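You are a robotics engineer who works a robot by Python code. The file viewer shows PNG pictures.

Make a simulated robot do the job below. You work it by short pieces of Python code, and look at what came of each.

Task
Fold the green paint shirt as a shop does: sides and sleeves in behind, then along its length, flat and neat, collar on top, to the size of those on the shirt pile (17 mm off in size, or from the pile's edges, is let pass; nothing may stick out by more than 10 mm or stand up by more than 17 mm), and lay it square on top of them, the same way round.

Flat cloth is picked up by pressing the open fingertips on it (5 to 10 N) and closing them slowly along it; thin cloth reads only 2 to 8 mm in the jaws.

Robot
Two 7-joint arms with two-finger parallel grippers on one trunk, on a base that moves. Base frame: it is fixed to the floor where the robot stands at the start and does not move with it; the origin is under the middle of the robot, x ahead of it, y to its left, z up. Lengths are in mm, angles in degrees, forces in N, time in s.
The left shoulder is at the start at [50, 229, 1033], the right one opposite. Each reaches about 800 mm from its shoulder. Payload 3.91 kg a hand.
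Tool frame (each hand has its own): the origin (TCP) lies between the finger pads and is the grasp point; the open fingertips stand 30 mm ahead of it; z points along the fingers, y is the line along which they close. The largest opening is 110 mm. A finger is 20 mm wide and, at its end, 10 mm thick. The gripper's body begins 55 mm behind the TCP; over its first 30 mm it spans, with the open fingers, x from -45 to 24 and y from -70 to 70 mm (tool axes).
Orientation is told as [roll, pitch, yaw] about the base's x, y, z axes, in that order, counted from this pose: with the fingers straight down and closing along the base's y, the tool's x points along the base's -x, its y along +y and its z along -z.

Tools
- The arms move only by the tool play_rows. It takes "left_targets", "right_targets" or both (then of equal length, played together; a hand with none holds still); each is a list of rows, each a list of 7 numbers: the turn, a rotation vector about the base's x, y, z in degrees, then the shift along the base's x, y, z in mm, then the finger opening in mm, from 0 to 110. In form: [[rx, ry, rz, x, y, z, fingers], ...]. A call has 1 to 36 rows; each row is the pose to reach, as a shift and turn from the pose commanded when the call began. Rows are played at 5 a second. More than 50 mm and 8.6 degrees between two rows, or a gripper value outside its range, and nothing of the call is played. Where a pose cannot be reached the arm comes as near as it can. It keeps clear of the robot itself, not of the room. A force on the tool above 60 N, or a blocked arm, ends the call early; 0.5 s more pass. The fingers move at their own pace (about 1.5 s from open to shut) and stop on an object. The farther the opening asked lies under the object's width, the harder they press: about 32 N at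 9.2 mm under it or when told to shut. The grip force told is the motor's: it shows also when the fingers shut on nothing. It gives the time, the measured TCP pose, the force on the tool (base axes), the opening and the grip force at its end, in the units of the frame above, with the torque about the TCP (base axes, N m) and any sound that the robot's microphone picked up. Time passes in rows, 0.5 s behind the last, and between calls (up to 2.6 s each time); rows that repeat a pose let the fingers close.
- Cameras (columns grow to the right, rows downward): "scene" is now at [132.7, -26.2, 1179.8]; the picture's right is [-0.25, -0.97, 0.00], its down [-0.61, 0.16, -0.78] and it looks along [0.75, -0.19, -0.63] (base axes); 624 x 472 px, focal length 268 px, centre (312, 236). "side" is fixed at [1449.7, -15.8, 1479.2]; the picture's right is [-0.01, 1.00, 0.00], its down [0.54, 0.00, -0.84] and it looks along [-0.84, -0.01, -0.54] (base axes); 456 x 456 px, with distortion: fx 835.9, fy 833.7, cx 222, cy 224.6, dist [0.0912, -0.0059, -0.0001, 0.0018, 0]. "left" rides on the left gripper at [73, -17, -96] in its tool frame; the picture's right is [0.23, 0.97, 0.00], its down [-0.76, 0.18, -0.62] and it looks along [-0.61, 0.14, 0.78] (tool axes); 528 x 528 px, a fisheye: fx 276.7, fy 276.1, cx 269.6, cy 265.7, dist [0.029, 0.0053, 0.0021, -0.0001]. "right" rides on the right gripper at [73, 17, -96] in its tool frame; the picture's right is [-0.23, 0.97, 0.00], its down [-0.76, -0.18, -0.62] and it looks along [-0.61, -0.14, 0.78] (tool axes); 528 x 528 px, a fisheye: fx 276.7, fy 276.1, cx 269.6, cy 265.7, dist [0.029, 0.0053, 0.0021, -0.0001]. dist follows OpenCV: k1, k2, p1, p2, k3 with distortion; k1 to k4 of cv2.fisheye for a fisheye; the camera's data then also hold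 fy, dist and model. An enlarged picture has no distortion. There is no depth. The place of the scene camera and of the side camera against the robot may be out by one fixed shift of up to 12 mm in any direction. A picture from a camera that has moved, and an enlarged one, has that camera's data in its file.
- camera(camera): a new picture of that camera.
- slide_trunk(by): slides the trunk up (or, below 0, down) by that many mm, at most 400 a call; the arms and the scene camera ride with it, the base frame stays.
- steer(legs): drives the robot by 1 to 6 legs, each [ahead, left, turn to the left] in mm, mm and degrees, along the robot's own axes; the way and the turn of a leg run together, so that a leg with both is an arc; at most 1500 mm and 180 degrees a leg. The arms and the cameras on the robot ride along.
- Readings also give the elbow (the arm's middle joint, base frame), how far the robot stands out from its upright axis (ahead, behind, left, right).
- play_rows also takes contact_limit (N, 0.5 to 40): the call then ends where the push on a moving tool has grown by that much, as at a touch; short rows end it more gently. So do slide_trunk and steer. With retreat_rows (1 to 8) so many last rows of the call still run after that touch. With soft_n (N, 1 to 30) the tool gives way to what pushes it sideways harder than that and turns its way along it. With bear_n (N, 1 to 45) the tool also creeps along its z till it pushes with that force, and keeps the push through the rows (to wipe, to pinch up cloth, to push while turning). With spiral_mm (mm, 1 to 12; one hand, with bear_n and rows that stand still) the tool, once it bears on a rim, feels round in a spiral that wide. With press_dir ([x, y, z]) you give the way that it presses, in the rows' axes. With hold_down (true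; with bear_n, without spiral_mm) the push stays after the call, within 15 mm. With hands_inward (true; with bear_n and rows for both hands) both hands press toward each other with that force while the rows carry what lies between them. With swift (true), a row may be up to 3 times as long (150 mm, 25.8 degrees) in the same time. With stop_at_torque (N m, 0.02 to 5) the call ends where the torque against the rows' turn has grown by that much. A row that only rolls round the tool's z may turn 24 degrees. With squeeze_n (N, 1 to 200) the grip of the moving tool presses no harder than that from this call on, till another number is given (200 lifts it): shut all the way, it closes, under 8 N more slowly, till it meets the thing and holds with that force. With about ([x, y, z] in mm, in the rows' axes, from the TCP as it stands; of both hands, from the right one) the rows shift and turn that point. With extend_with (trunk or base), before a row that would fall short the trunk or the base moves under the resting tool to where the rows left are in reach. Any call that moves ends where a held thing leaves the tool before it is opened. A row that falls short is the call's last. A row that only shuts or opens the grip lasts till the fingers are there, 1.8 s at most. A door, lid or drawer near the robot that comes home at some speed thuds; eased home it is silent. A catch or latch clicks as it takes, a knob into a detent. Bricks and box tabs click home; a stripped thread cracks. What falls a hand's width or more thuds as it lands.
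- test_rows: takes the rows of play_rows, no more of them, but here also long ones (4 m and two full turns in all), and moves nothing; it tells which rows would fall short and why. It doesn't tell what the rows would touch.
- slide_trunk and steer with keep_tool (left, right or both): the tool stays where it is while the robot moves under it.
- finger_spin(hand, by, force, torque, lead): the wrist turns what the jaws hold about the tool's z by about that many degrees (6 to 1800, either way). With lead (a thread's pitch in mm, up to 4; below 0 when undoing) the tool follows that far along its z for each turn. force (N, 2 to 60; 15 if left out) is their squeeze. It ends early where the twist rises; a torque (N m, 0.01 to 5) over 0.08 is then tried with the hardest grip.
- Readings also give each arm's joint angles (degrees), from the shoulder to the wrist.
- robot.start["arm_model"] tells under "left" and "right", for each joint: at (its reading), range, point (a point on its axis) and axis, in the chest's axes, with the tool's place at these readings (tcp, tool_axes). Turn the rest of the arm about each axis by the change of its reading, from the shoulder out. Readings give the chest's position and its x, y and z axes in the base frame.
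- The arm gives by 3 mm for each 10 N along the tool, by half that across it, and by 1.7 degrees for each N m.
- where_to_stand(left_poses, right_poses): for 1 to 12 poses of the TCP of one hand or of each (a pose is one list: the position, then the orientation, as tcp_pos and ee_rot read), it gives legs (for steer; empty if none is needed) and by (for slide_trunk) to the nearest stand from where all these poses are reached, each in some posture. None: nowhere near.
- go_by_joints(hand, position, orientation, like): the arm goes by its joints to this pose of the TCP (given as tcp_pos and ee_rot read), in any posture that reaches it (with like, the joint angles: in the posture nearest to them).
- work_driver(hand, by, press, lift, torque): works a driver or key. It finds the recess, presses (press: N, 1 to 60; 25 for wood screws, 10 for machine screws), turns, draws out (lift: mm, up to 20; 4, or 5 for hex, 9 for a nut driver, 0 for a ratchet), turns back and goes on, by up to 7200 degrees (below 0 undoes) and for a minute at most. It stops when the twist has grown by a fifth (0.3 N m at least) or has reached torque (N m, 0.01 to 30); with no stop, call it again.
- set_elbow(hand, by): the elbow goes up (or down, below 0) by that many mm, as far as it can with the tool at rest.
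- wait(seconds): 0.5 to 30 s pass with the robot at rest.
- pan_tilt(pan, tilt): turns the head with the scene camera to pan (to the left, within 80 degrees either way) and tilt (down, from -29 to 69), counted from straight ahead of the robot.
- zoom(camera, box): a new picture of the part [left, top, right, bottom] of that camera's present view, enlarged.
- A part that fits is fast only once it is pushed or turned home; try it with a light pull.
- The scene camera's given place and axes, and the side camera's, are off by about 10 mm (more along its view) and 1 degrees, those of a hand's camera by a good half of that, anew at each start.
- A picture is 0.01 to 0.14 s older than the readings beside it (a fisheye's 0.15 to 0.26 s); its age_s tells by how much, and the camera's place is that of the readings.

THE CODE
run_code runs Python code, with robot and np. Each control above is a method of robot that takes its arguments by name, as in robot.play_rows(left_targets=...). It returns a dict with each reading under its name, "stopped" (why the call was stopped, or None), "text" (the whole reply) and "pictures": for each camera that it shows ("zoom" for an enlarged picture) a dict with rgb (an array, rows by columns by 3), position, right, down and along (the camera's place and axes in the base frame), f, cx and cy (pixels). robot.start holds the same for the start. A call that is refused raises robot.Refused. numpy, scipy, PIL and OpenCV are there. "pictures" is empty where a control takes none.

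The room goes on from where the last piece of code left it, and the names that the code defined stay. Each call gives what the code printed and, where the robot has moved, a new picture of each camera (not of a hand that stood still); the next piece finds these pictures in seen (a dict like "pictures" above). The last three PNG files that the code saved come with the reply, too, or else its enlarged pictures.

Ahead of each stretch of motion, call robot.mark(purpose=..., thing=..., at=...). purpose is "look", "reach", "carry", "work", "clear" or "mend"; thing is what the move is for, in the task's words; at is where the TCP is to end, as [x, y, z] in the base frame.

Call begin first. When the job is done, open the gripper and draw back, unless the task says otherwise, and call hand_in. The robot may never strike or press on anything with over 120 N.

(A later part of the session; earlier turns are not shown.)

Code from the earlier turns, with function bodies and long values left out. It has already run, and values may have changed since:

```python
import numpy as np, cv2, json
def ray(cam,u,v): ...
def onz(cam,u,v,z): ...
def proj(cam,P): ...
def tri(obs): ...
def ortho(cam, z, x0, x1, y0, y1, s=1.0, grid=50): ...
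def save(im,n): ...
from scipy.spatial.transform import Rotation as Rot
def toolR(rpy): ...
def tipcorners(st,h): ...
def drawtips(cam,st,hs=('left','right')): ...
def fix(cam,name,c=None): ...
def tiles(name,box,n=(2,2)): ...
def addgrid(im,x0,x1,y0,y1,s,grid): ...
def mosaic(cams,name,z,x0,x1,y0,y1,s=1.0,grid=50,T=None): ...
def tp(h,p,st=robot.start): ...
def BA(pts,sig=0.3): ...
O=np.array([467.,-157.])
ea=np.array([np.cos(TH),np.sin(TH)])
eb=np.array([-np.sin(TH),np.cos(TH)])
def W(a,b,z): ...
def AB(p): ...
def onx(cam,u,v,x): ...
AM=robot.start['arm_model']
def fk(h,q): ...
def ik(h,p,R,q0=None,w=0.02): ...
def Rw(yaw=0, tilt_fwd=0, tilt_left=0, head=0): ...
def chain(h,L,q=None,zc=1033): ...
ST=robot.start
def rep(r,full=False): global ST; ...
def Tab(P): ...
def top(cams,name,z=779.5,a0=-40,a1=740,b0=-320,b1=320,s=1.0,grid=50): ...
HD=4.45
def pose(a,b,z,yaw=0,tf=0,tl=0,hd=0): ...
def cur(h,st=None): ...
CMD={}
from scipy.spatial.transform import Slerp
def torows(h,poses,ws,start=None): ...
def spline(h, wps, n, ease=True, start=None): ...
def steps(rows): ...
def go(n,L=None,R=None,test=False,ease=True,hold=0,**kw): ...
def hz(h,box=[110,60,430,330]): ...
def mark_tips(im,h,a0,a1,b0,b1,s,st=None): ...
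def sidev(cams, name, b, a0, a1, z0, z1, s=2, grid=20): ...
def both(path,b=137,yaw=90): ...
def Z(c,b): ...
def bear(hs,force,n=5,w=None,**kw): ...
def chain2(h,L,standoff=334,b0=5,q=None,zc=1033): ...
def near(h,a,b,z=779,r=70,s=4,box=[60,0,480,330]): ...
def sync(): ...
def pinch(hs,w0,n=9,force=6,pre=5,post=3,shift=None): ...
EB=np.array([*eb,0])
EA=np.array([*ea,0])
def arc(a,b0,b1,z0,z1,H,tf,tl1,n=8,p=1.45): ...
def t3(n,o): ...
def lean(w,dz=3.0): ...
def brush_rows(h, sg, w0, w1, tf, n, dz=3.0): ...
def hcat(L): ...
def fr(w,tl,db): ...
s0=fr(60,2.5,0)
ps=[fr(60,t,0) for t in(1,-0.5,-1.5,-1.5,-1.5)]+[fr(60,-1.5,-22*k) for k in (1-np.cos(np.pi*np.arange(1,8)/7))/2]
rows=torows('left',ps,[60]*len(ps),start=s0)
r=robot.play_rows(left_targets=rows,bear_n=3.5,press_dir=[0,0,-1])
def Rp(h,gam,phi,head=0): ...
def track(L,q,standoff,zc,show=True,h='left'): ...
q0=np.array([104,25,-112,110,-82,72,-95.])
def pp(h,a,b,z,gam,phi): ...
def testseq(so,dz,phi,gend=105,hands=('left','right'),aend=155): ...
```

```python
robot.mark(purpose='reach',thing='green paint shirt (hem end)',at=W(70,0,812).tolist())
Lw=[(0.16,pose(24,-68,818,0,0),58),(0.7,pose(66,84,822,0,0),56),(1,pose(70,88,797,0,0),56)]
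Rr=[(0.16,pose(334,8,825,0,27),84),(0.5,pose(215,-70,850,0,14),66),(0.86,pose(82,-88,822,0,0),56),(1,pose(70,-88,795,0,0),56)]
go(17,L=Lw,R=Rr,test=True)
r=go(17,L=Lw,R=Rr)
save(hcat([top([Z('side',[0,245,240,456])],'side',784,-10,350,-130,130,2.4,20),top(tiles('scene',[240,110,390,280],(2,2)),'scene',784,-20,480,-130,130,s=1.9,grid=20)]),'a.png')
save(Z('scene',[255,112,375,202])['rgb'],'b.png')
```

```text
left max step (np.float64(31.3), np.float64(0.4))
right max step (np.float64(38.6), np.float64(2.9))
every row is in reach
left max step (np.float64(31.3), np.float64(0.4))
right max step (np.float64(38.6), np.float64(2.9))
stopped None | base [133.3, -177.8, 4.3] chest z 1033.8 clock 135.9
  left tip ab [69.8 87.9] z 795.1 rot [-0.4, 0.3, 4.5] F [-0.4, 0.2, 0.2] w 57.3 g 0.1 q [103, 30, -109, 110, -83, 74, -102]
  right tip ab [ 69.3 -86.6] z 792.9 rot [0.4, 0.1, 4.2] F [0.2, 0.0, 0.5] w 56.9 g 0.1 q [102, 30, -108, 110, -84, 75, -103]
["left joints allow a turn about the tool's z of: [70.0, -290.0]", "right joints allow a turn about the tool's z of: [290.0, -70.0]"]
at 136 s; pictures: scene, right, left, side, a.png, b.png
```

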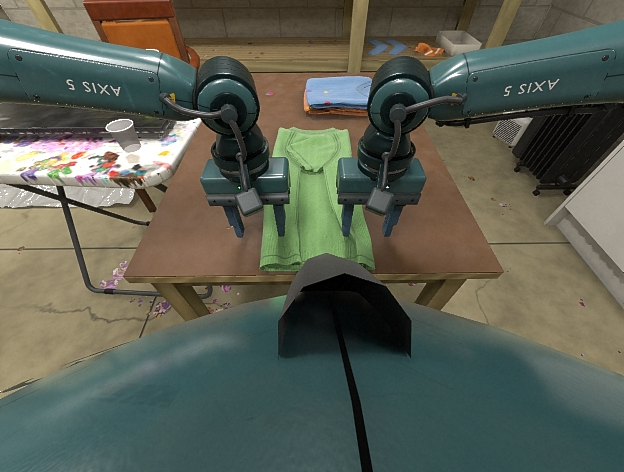

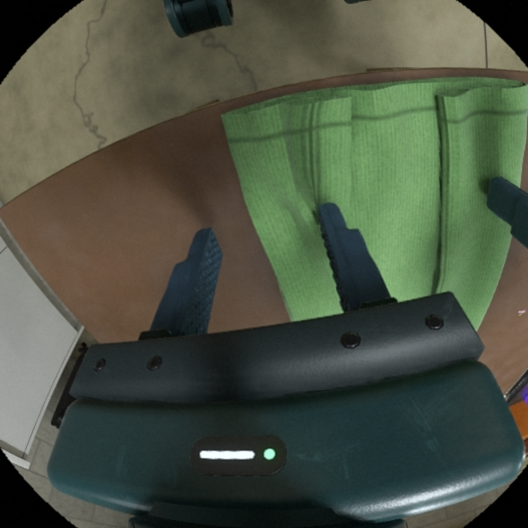

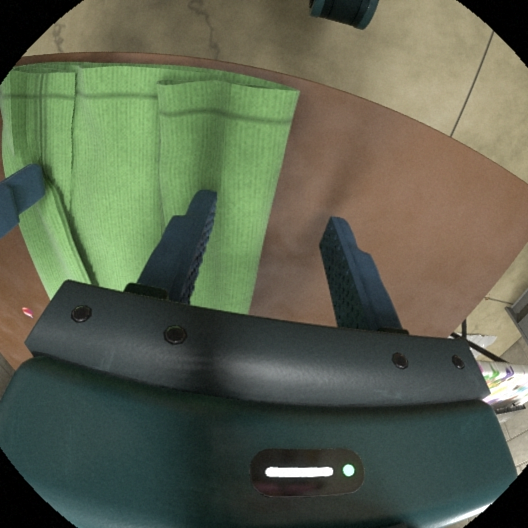

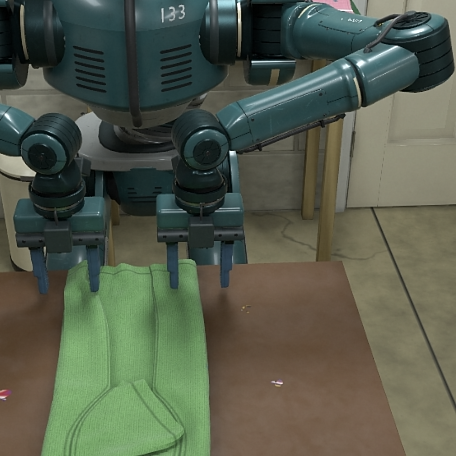

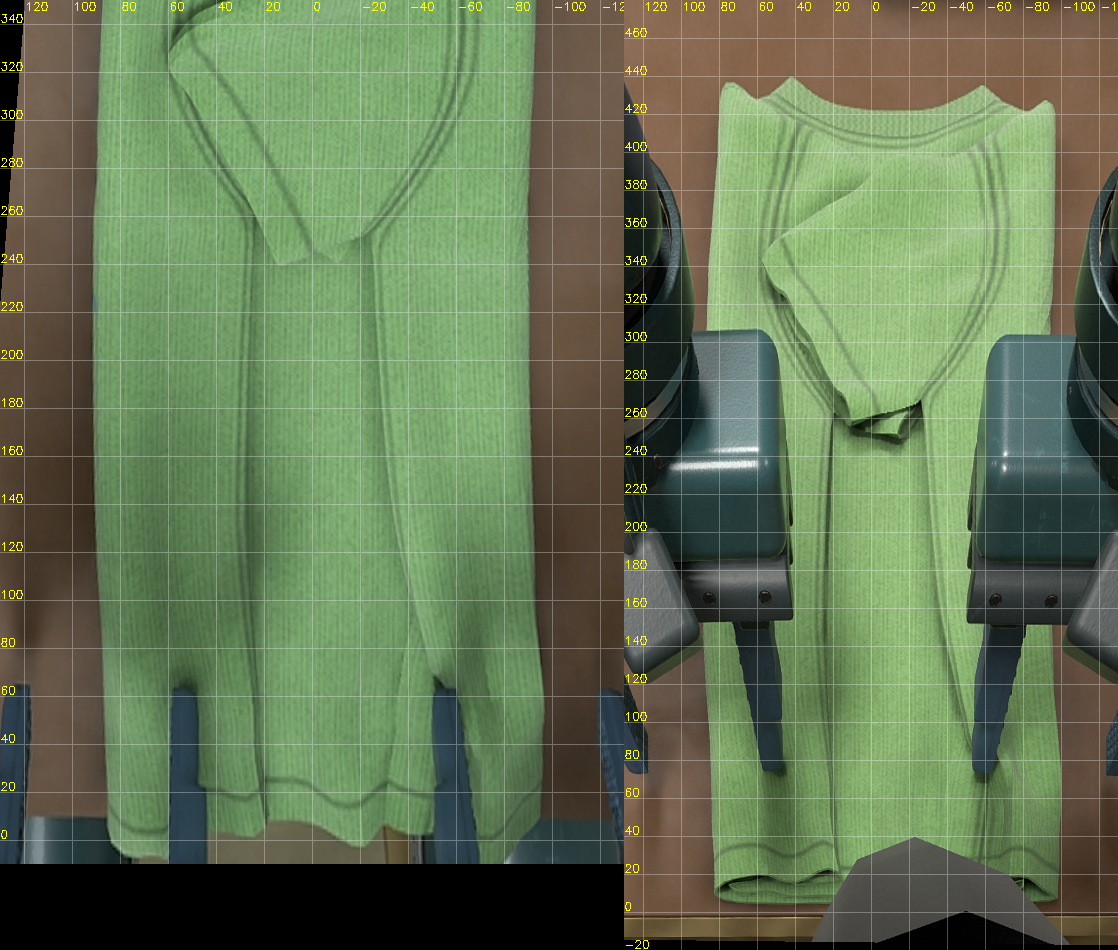

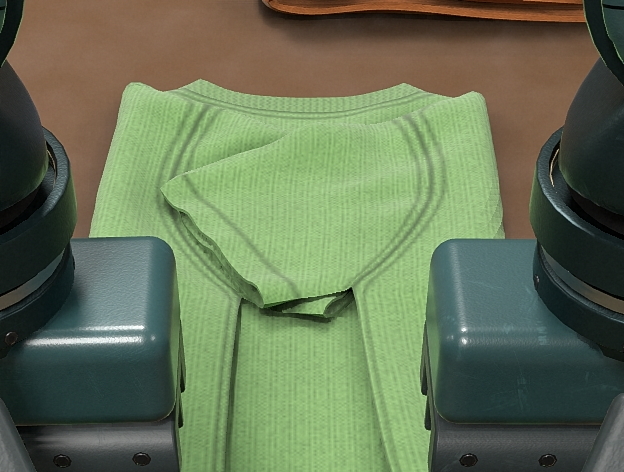

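```python
robot.mark(purpose='work',thing='green paint shirt (slide the hem over the edge)',at=W(36,0,812).tolist())
u=np.concatenate([np.zeros(9),(1-np.cos(np.pi*np.arange(1,8)/7))/2])
rows=[[0,0,0,*(-EA*34*k).tolist(),57] for k in u]
r=robot.play_rows(left_targets=rows,right_targets=rows,bear_n=4,press_dir=[0,0,-1]);CMD.clear();rep(r)
zl=Z('left',[0,20,330,250]);zr=Z('right',[200,20,528,250])
save(hcat([zr['rgb'],zl['rgb']]),'a.png')
save(hcat([top([zl],'left',780,-60,80,-120,120,3,20),top([zr],'right',778,-60,80,-120,120,3,20)]),'b.png')
```

```text
stopped None | base [133.3, -177.8, 4.3] chest z 1033.8 clock 139.5
  left tip ab [36.8 87.6] z 780.2 rot [-0.7, 0.1, 4.5] F [1.3, 0.0, 4.4] w 57.3 g 0.7 q [102, 31, -110, 117, -86, 73, -96]
  right tip ab [ 35.9 -86.5] z 780.2 rot [0.7, 0.0, 4.2] F [0.9, 0.7, 2.9] w 56.9 g 0.5 q [101, 32, -109, 117, -87, 74, -96]
at 140 s; pictures: scene, right, left, side, a.png, b.png
```

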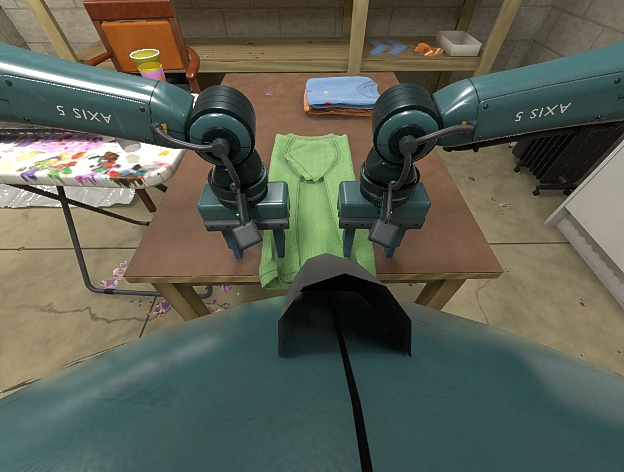

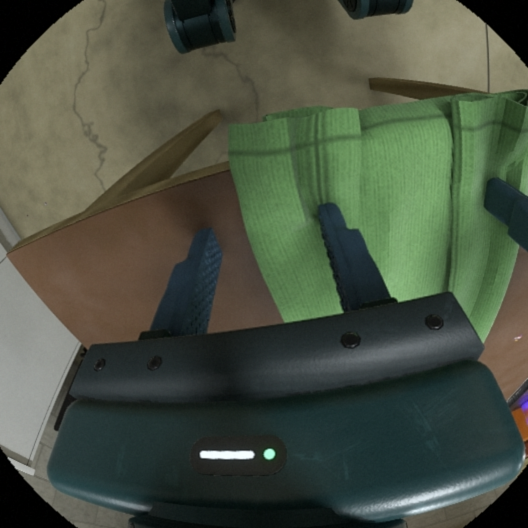

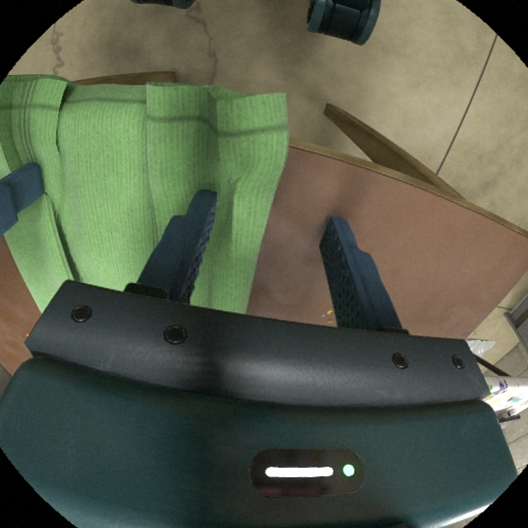

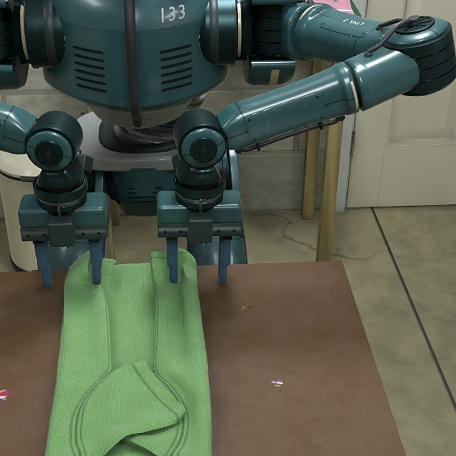

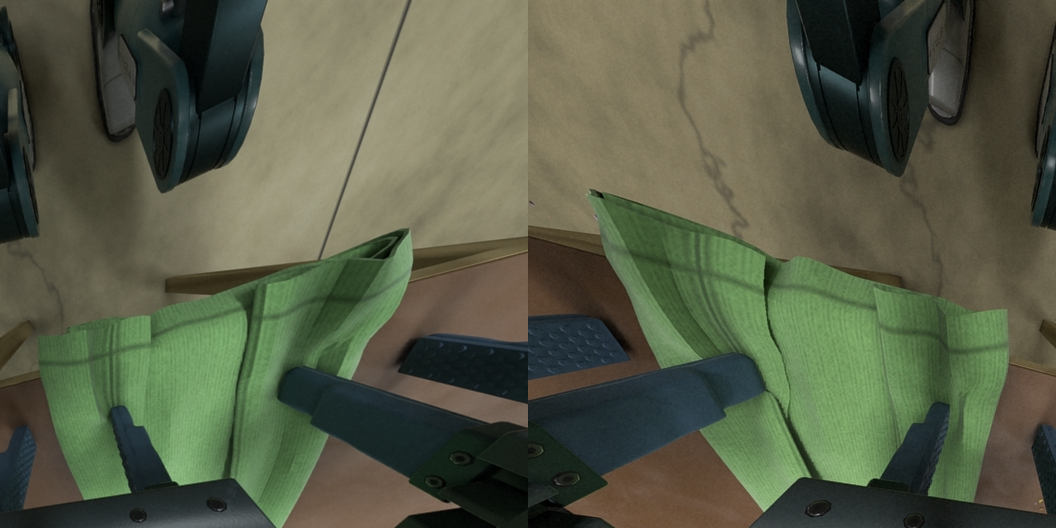

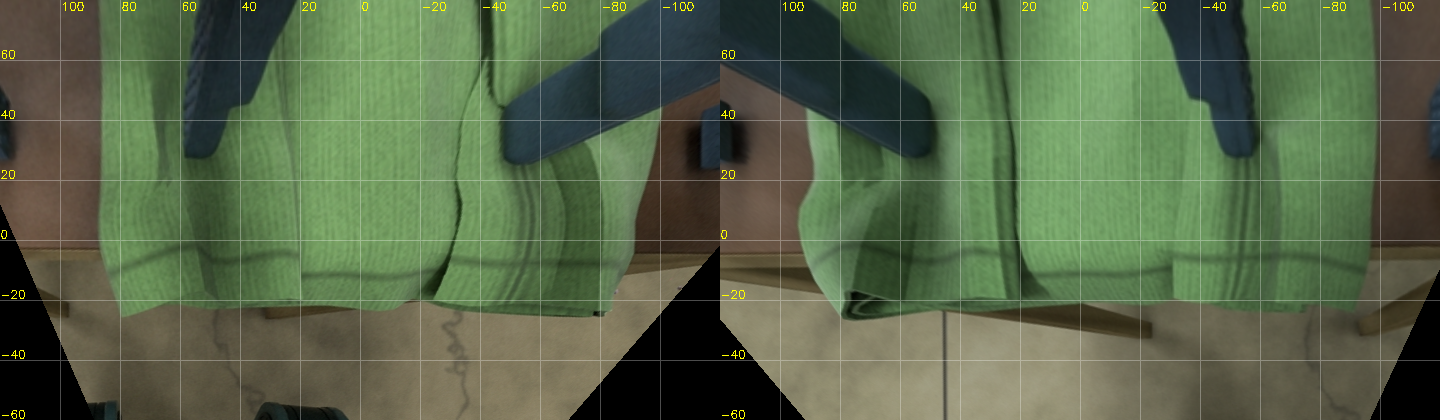

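```python
ZLf,ZRf=fix(zl,'left'),fix(zr,'right')
t3('Lseam',[(ZLf,349,287),(ZRf,268,284)]);t3('Rinner',[(ZLf,237,256),(ZRf,150,316)]);t3('Lfold',[(ZLf,480,310),(ZRf,409,230)]);t3('Rfold',[(ZLf,60,192),(ZRf,39,336)])
for so,dz,phi in((450,0,45),(440,40,45),(450,0,40)): testseq(so,dz,phi,gend=110,aend=150)
```

```text
Lseam [-20.3  21.8] 782.5 [0.1, 0.1]
Rinner [-18.9 -29.8] 773.2 [0.4, 0.4]
Lfold [-25.4  80.1] 777.4 [0.1, 0.1]
Rfold [-23.5 -91.4] 772.9 [0.4, 0.4]
450 0 45 -> every row is in reach
440 40 45 -> every row is in reach
450 0 40 -> right hand would fall short: row 22 (row 22: the arm is stretched; short by 4.0 mm and 0.0 degrees; another posture of the arm reaches the last pose; with extend_with the robot looks for a place from which the rows are in reach)
at 140 s; pictures: scene, side
```

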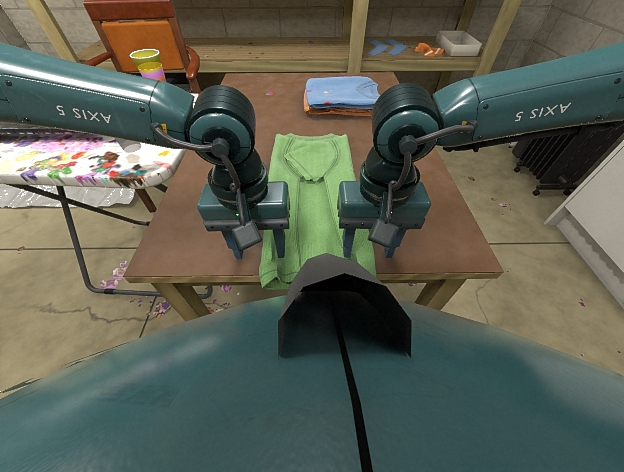

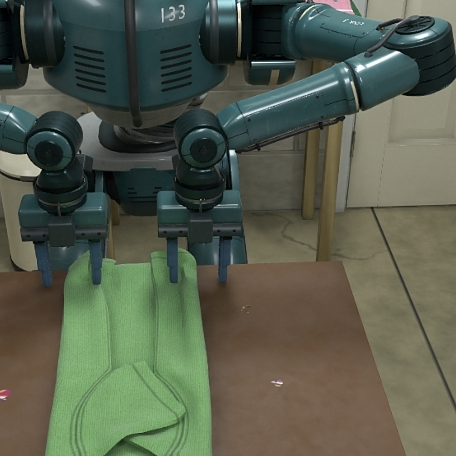

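```python
rows=[[0,0,0,*(-EA*d+np.array([0,0,z])).tolist(),57] for d,z in((2,0),(6,0),(11,0),(13,0),(13,1),(13,10),(8,28),(0,45),(-6,52))]
r=robot.play_rows(left_targets=rows,right_targets=rows);CMD.clear();rep(r)
robot.mark(purpose='reach',thing='green paint shirt (overhanging hem)',at=W(-32,0,782).tolist())
r=robot.steer(legs=[[-114,0,0]]);rep(r);print(AB(r['robot x, y, heading']))
PHI=45
def pair(path,phi=PHI,db=0,dz={'left':0,'right':-1.7}):
    out={}
    for h,k in(('left','L'),('right','R')):
        sg=1 if h=='left' else -1
        out[k]=[(t,(W(a,sg*b+db,z+dz[h]),Rp(h,g,phi,HD)),w) for t,a,b,z,g,w in path]
    return out
pre=[(0.55,-52,95,815,45,55),(1,-48,84,781,0,50)]
go(22,**pair(pre),test=True)
```

```text
stopped None | base [133.3, -177.8, 4.3] chest z 1033.7 clock 142.1
  left tip ab [42.5 88. ] z 831.2 rot [-0.5, 0.4, 4.5] F [-0.1, 0.0, 0.1] w 57.3 g 0.0 q [106, 32, -105, 116, -79, 78, -99]
  right tip ab [ 41.6 -86.9] z 831.3 rot [0.4, 0.2, 4.2] F [0.3, 0.1, 0.4] w 56.9 g 0.0 q [106, 32, -104, 116, -80, 79, -99]
stopped None | base [13.4, -188.4, 4.1] chest z 1033.8 clock 143.2
  left tip ab [-76.   88.8] z 831.6 rot [-0.4, 0.1, 4.5] F [-0.6, -0.2, 0.1] w 57.3 g 0.0 q [106, 32, -105, 116, -80, 78, -98]
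  right tip ab [-76.5 -85.7] z 832.0 rot [0.4, -0.1, 4.3] F [-0.8, -0.1, 0.8] w 56.9 g 0.1 q [106, 32, -104, 116, -80, 79, -99]
[-454.66888517    3.88906962]
left max step (np.float64(5.7), np.float64(9.5))
right max step (np.float64(5.7), np.float64(9.5))
every row is in reach
at 143 s; pictures: scene, right, left, side
```

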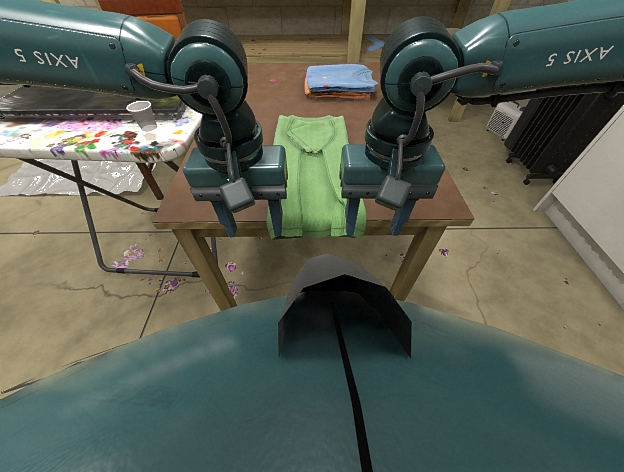

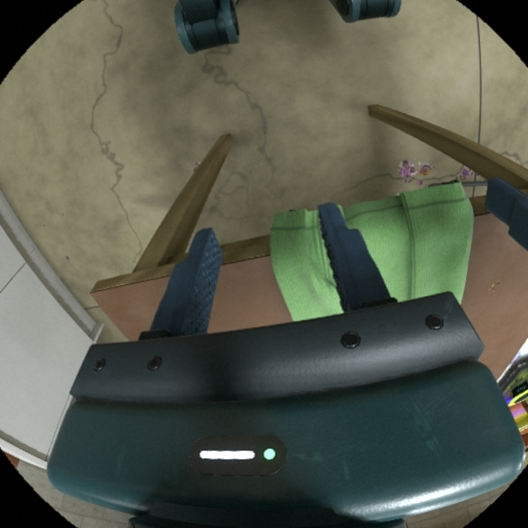

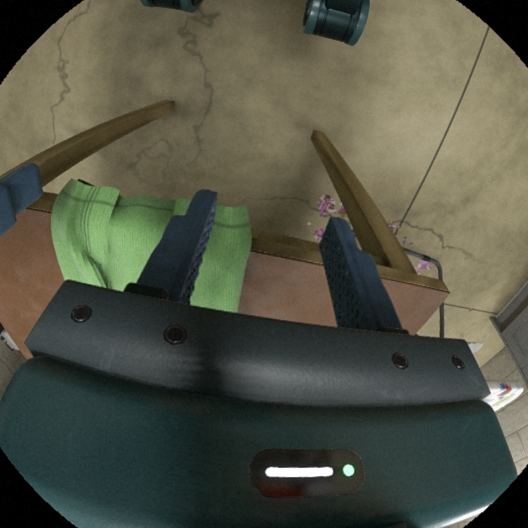

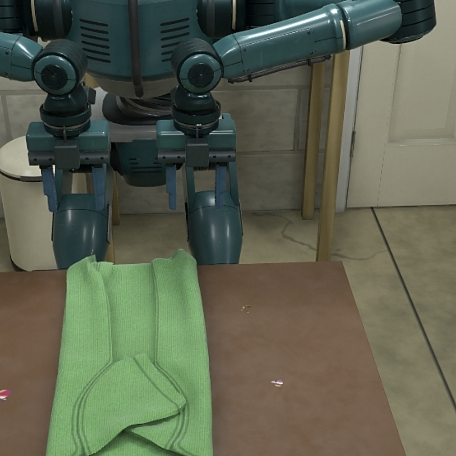

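```python
pre=[(0.5,-62,97,812,38,55),(1,-52,88,778,0,56)]
def ang(A,B): return np.degrees(Rot.from_matrix(A@B.T).magnitude())
print(ang(cur('left')[1],Rp('left',0,45,HD)),ang(cur('left')[1],Rp('left',38,45,HD)))
pre=[(1,-52,88,778,0,56)]
go(21,**pair(pre),test=True)
ps,ws=spline('left',pair(pre)['L'],21)
for p,R in ps[::3]:
    c=p+R@np.array([110,-17,-130]);c2=p+R@np.array([70,-17,-105]);print(AB(c).round(),round(c[2]),AB(c2).round())
```

```text
98.09380788024149 89.88755044477749
left max step (np.float64(5.6), np.float64(6.0))
right max step (np.float64(5.8), np.float64(6.0))
every row is in reach
[-187.   76.] 959 [-147.   75.]
[-192.   89.] 946 [-150.   87.]
[-200.  103.] 925 [-156.  101.]
[-209.  113.] 895 [-163.  113.]
[-216.  117.] 861 [-170.  119.]
[-221.  113.] 830 [-174.  119.]
[-222.  107.] 806 [-175.  115.]
at 143 s; pictures: scene, side
```

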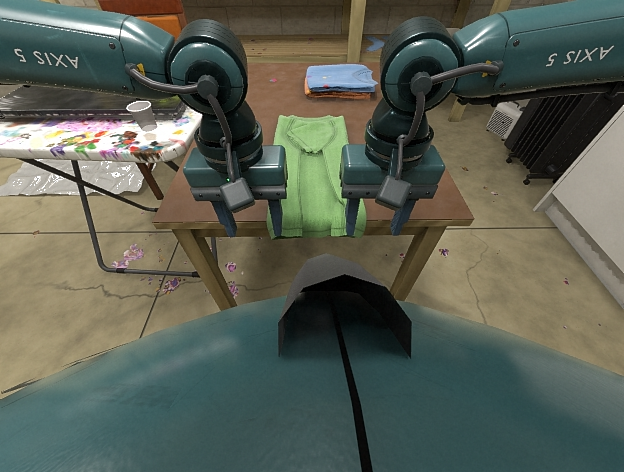

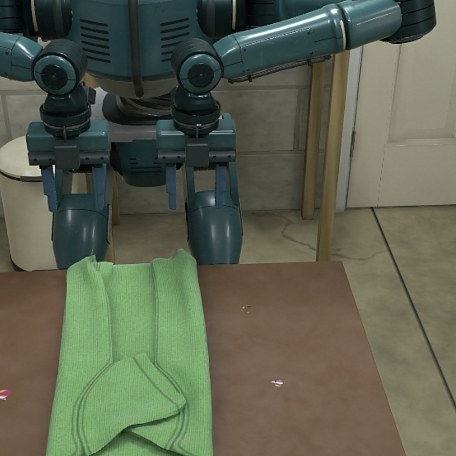

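```python
r=go(20,**pair(pre))
zl=Z('left',[130,0,430,300]);zr=Z('right',[100,0,400,300])
save(hcat([np.rot90(zl['rgb'],-1),np.rot90(zr['rgb'],1)]),'a.png')
```

```text
left max step (np.float64(5.9), np.float64(6.3))
right max step (np.float64(6.1), np.float64(6.3))
stopped None | base [13.4, -188.4, 4.1] chest z 1033.8 clock 147.8
  left tip ab [-50.6  88.6] z 776.8 rot [-90.2, 0.1, 49.2] F [-0.5, -0.2, 0.3] w 57.3 g 0.1 q [-11, 45, -31, 124, -165, -4, -75]
  right tip ab [-50.4 -88.2] z 775.3 rot [89.9, -0.1, -40.6] F [0.1, 1.0, -1.1] w 56.9 g 0.0 q [-11, 46, -31, 123, -166, -4, -74]
["left joints allow a turn about the tool's z of: [90.0, -310.0]", "right joints allow a turn about the tool's z of: [300.0, -90.0]"]
at 148 s; pictures: scene, right, left, side, a.png
```

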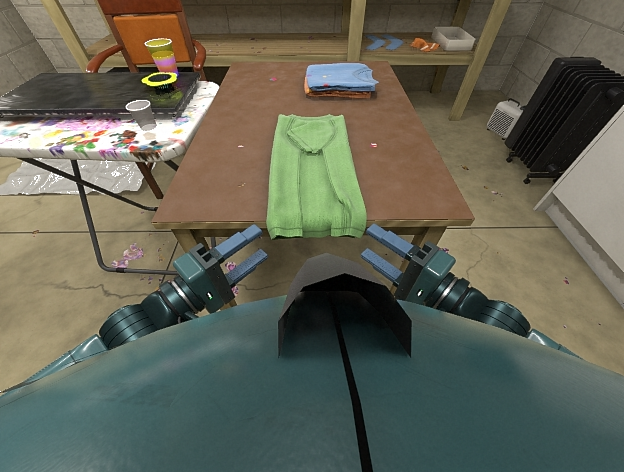

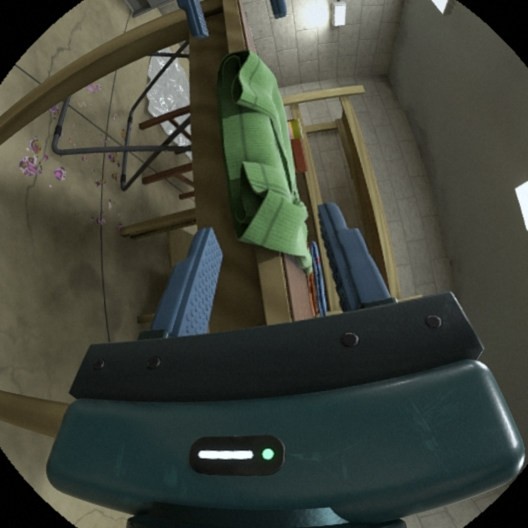

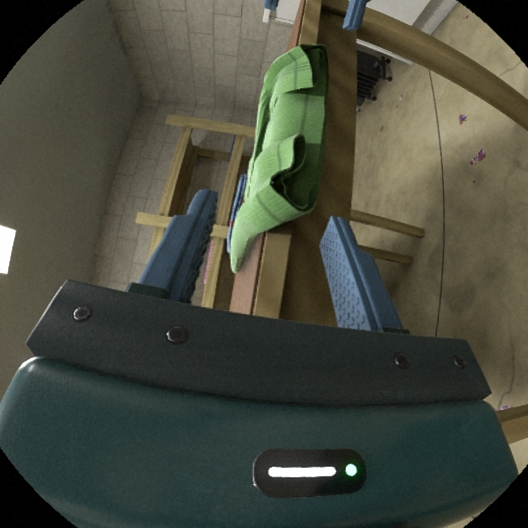

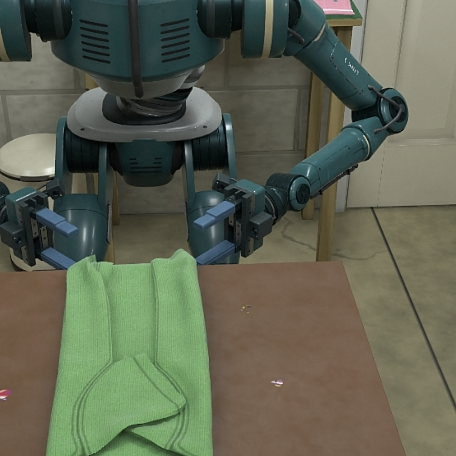

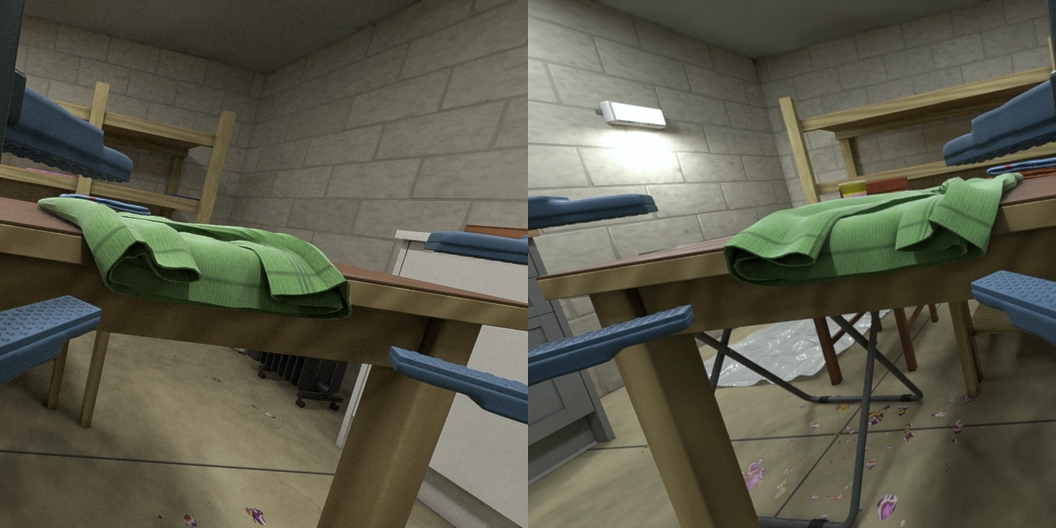

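```python
ZLf,ZRf=fix(zl,'left'),fix(zr,'right')
Lc=lambda x,y:(ZLf,y,527-x);Rc=lambda x,y:(ZRf,527-y,x)
t3('Lseam',[Lc(199,280),Rc(291,262)]);t3('Rinner',[Lc(272,293),Rc(369,250)]);t3('Lfold',[Lc(110,289),Rc(205,278)]);t3('Rfold',[Lc(348,315),Rc(447,258)])
def frontv(cams,name,a,b0,b1,z0,z1,s=4,grid=10):
    def T(P):
        Q=np.zeros_like(P);Q[:,:2]=O+a*ea+P[:,1:2]*eb;Q[:,2]=P[:,0];return Q
    return mosaic(cams,name,0,z0,z1,b0,b1,s,grid,T=T)
cl=Z('left',[200,0,400,330]);cr=Z('right',[130,0,330,330])
save(np.vstack([frontv([cl],'left',-2,-330,150,720,820,3.2,20),frontv([cr],'right',-2,-150,330,720,820,3.2,20)]),'a.png')
sz=Z('scene',[220,205,420,285]);save(drawtips(fix(sz,'scene'),ST),'b.png')
save(top([sz],'scene',777,-80,60,-160,160,4,20),'c.png')
```

```text
Lseam [-31.2  19.3] 763.6 [0.1, 0.1]
Rinner [-27.9 -30.4] 762.8 [0.2, 0.2]
Lfold [-39.7  72.5] 758.2 [5.0, 5.0]
Rfold [-33.4 -78.7] 755.3 [2.5, 2.5]
at 148 s; pictures: a.png, b.png, c.png
```

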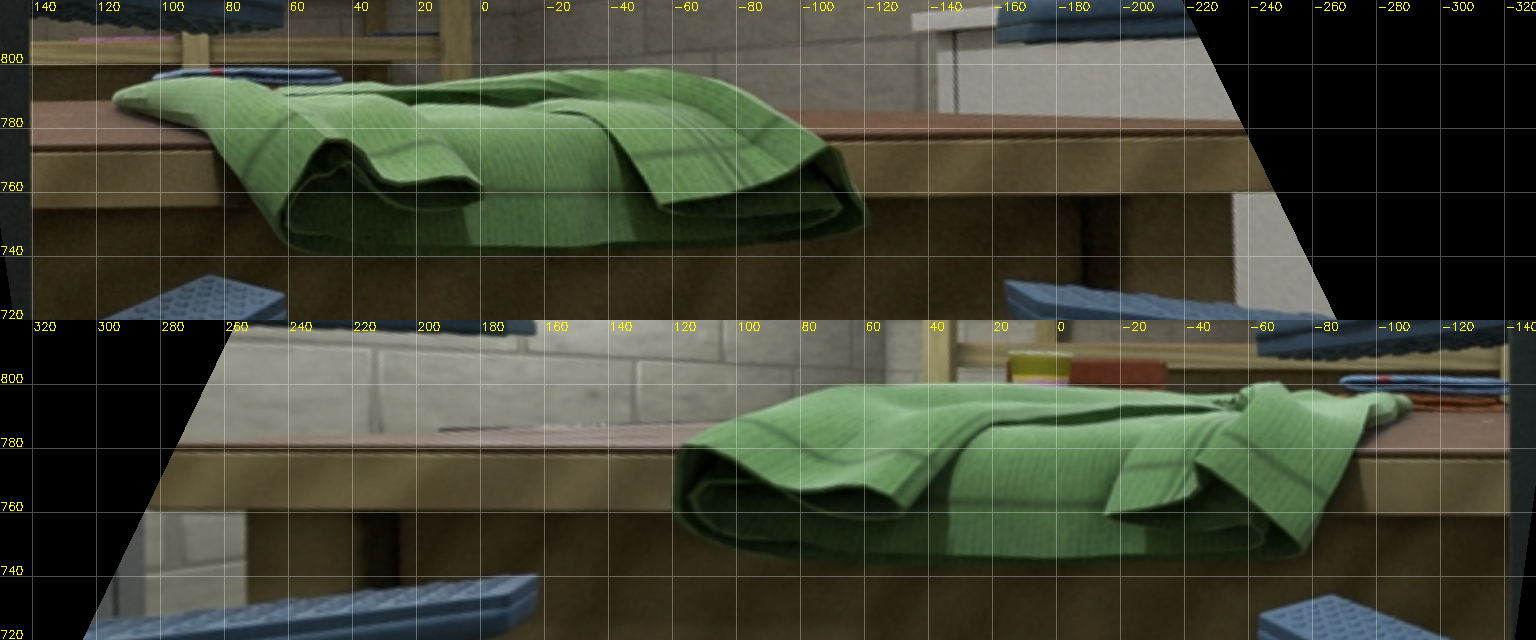

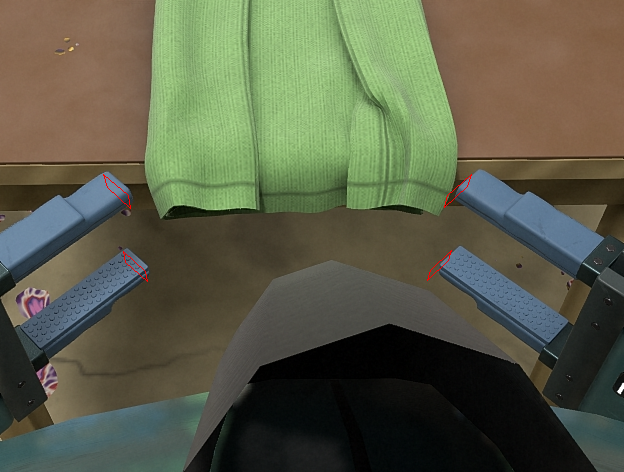

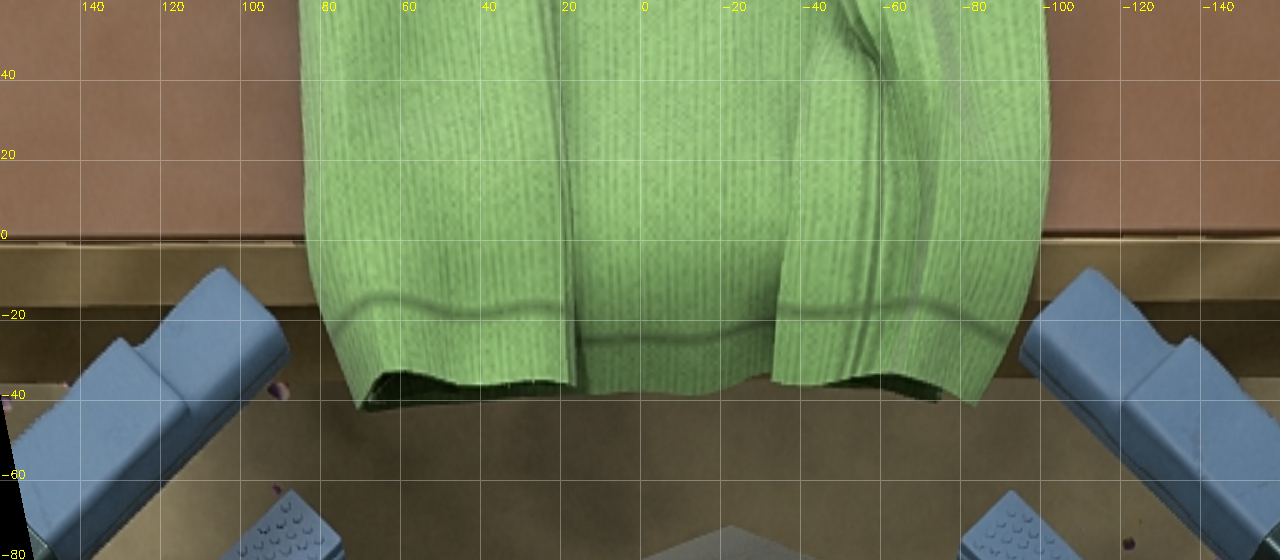

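```python
DB=-2.5
appr=[(0.5,-48,84,774,-20,70),(1,-18,50,775,-20,70)]
go(9,**pair(appr,db=DB),test=True)
full=appr[:1]+[(0.55,-18,50,775,-20,70)]
full=[(0.1,-48,84,774,-20,70),(0.2,-18,50,775,-20,70),(0.35,-30,50,830,20,0),(0.5,-70,50,900,55,0),(0.65,-60,50,950,75,0),(0.8,50,50,910,90,0),(1,150,50,812,110,0)]
go(36,**pair(full,db=DB),test=True,ease=False)
```

```text
left max step (np.float64(12.3), np.float64(5.5))
right max step (np.float64(12.6), np.float64(5.5))
every row is in reach
left max step (np.float64(28.6), np.float64(7.4))
right max step (np.float64(28.5), np.float64(7.4))
every row is in reach
at 148 s; pictures: scene, side
```

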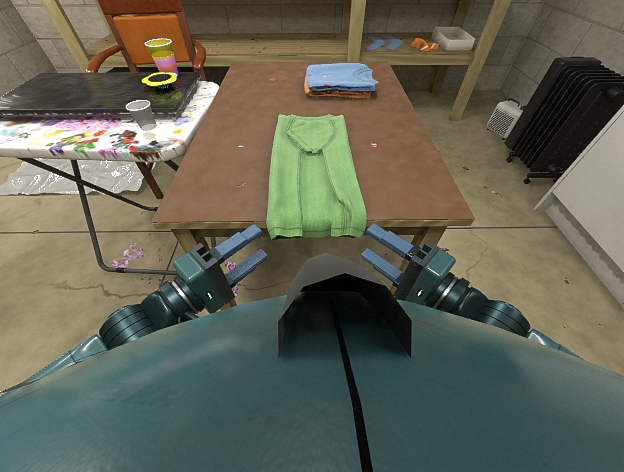

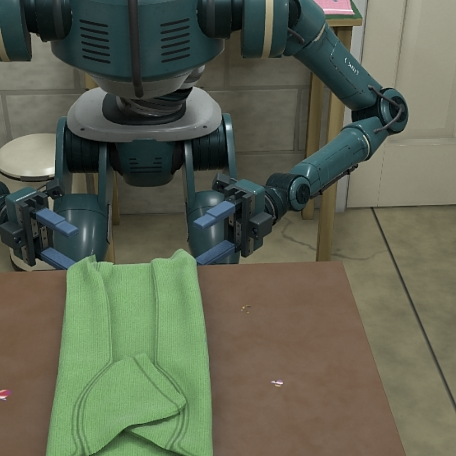

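```python
r=go(9,**pair(appr,db=DB),contact_limit=5)
def endview():
    zl=Z('left',[150,40,410,330]);zr=Z('right',[120,40,380,330])
    return hcat([np.rot90(zl['rgb'],-1),np.rot90(zr['rgb'],1)])
save(endview(),'a.png')
sz=Z('scene',[240,195,400,265]);save(sz['rgb'],'b.png')
```

```text
left max step (np.float64(12.3), np.float64(5.5))
right max step (np.float64(12.6), np.float64(5.5))
stopped None | base [13.4, -188.4, 4.1] chest z 1034.3 clock 151.0
  left tip ab [-16.7  46.9] z 774.3 rot [-104.6, -14.0, 51.0] F [-0.3, 0.0, 0.2] w 71.0 g 0.0 q [4, 38, -46, 107, -150, -23, -105]
  right tip ab [-16.4 -52. ] z 772.1 rot [104.4, -14.0, -42.0] F [0.6, 1.0, -1.5] w 68.2 g 0.0 q [5, 40, -47, 107, -150, -24, -104]
["left joints allow a turn about the tool's z of: [70.0, -310.0]", "right joints allow a turn about the tool's z of: [300.0, -80.0]"]
at 151 s; pictures: scene, right, left, side, a.png, b.png
```

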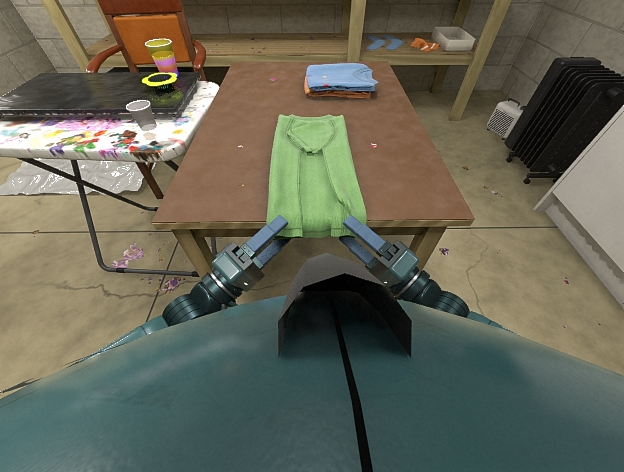

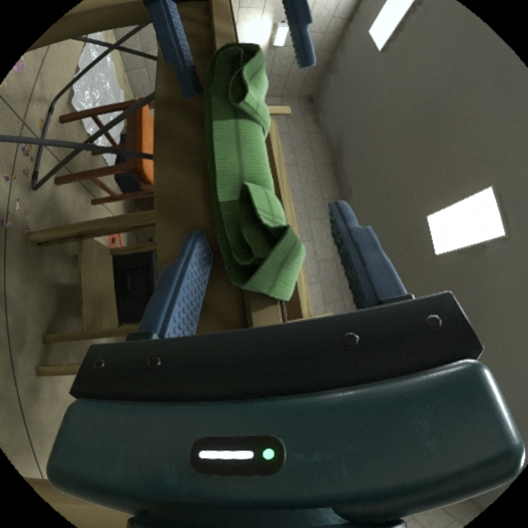

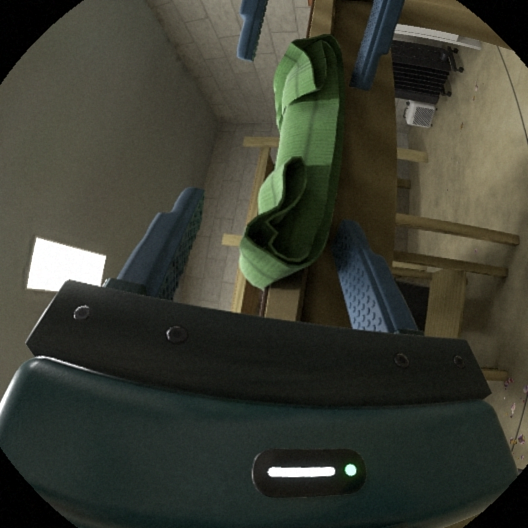

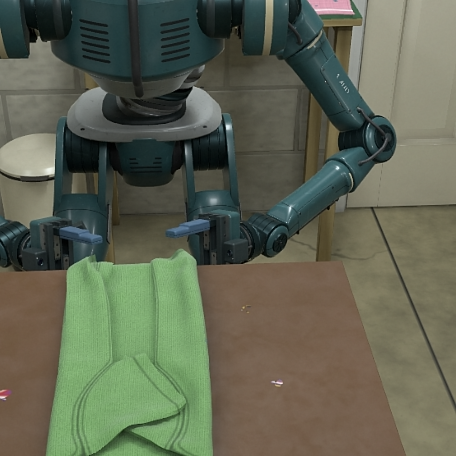

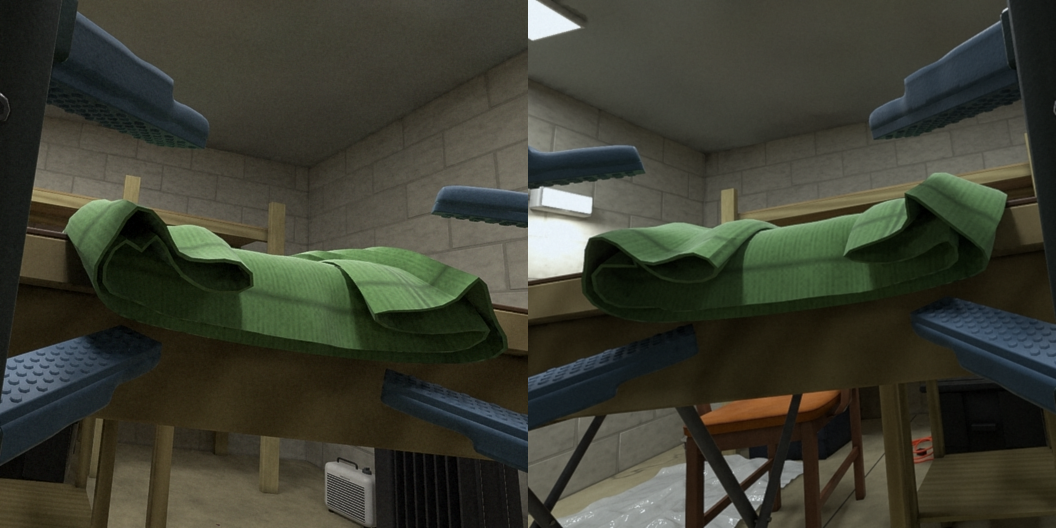

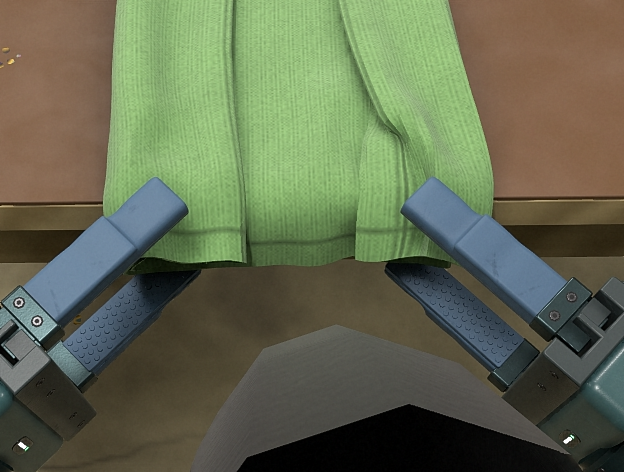

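```python
cl_=[(0.25,-21,50,775,-20,54),(0.5,-21,50,777,-20,36),(0.8,-19,50,778,-17,14),(1,-17,50,778,-14,0)]
r=go(14,**pair(cl_,db=DB),ease=False,hold=3,squeeze_n=12)
save(endview(),'a.png')
sz=Z('scene',[240,195,400,265]);save(sz['rgb'],'b.png')
```

```text
left max step (np.float64(1.3), np.float64(1.1))
right max step (np.float64(1.3), np.float64(1.1))
stopped None | base [13.4, -188.4, 4.1] chest z 1033.9 clock 155.8
  left tip ab [-15.9  47.5] z 777.3 rot [-100.0, -9.7, 50.0] F [-0.4, -0.2, 0.3] w 4.3 g 24.6 q [4, 40, -46, 111, -139, -16, -110]
  right tip ab [-15.8 -52.5] z 776.1 rot [100.1, -9.8, -41.2] F [-0.1, 0.5, -0.5] w 5.1 g 16.6 q [6, 42, -48, 111, -139, -18, -109]
["left joints allow a turn about the tool's z of: [80.0, -310.0]", "right joints allow a turn about the tool's z of: [300.0, -80.0]"]
at 156 s; pictures: scene, right, left, side, a.png, b.png
```

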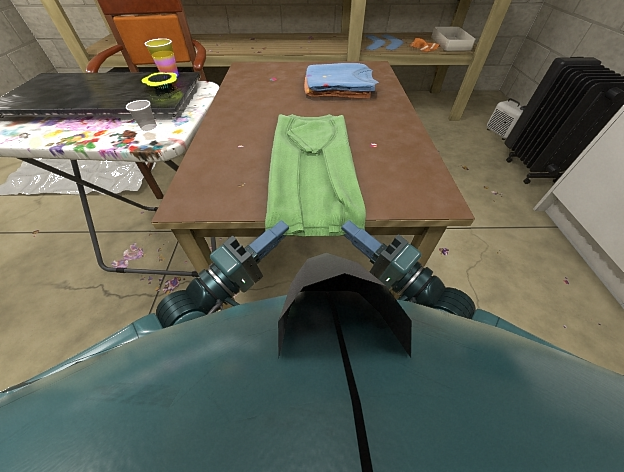

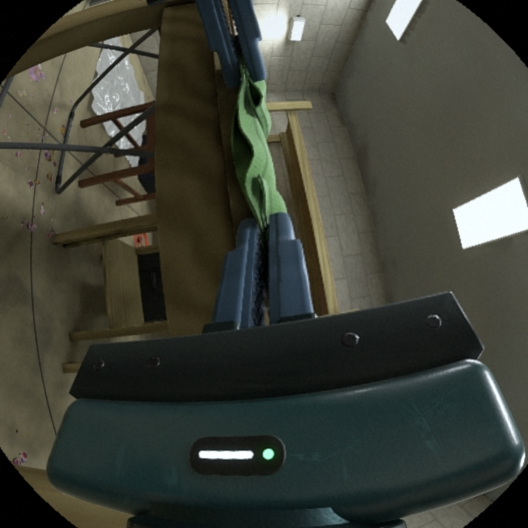

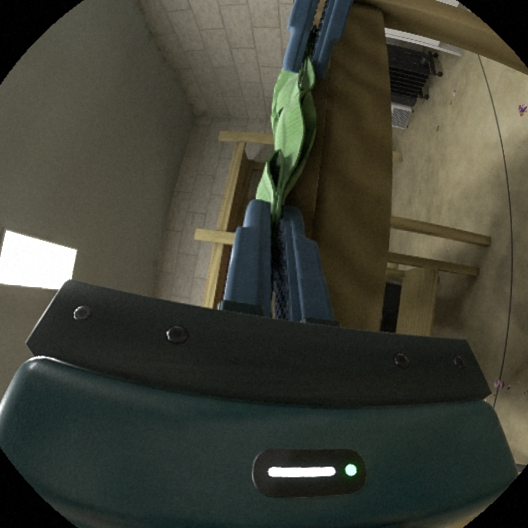

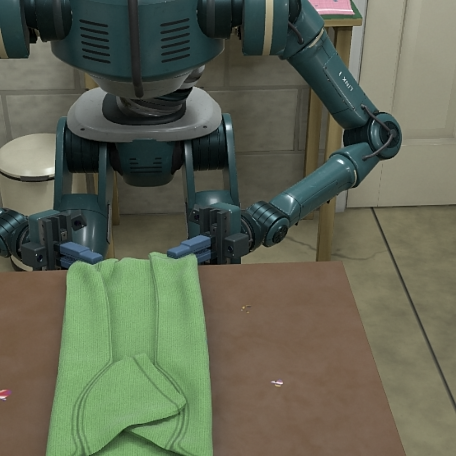

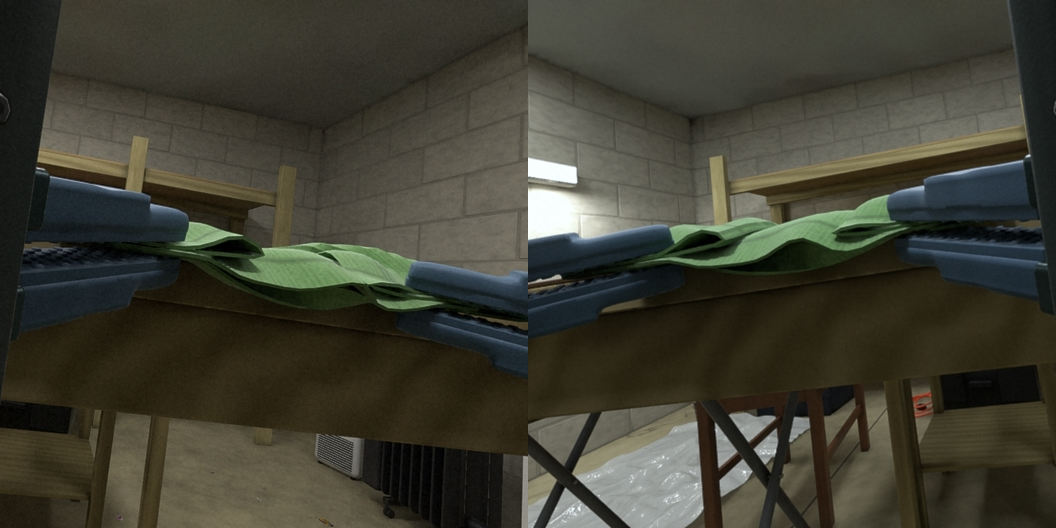

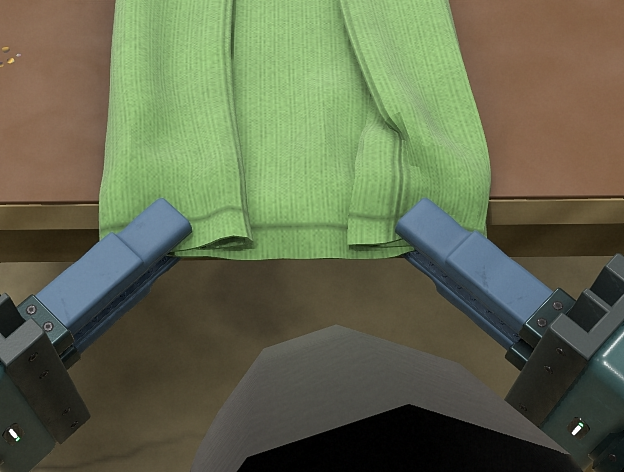

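```python
TT=tiles('scene',[220,105,400,245],(2,2));im0=top(TT,'scene',780,-60,440,-180,200,s=1.8,grid=20)
robot.mark(purpose='work',thing='green paint shirt (fold along its length)',at=W(150,0,830).tolist())
lift=[(0.22,-32,50,828,14,0),(0.5,-56,50,897,44,0),(0.78,-70,50,965,65,0),(1,-74,50,1018,78,0)]
go(20,**pair(lift,db=DB),test=True)
r=go(20,**pair(lift,db=DB))
sv=Z('side',[0,150,300,456])
save(hcat([im0,top([Z('side',[20,250,240,456])],'side',780,-20,300,-150,150,2.8,20)]),'a.png');save(sv['rgb'],'b.png')
```

```text
left max step (np.float64(18.3), np.float64(6.9))
right max step (np.float64(18.3), np.float64(6.9))
every row is in reach
left max step (np.float64(18.3), np.float64(6.9))
right max step (np.float64(18.3), np.float64(6.9))
stopped None | base [13.4, -188.4, 4.1] chest z 1033.8 clock 160.8
  left tip ab [-72.7  47.7] z 1017.0 rot [-16.8, 43.8, 82.5] F [-0.2, 0.0, -0.1] w 4.7 g 13.7 q [63, 29, -25, 123, -88, 98, -14]
  right tip ab [-71.9 -52.2] z 1015.8 rot [16.9, 44.2, -73.7] F [-0.2, 0.6, -0.2] w 5.1 g 13.1 q [62, 32, -26, 123, -86, 96, -16]
["left joints allow a turn about the tool's z of: [150.0, -180.0]", "right joints allow a turn about the tool's z of: [190.0, -150.0]"]
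at 161 s; pictures: scene, right, left, side, a.png, b.png
```

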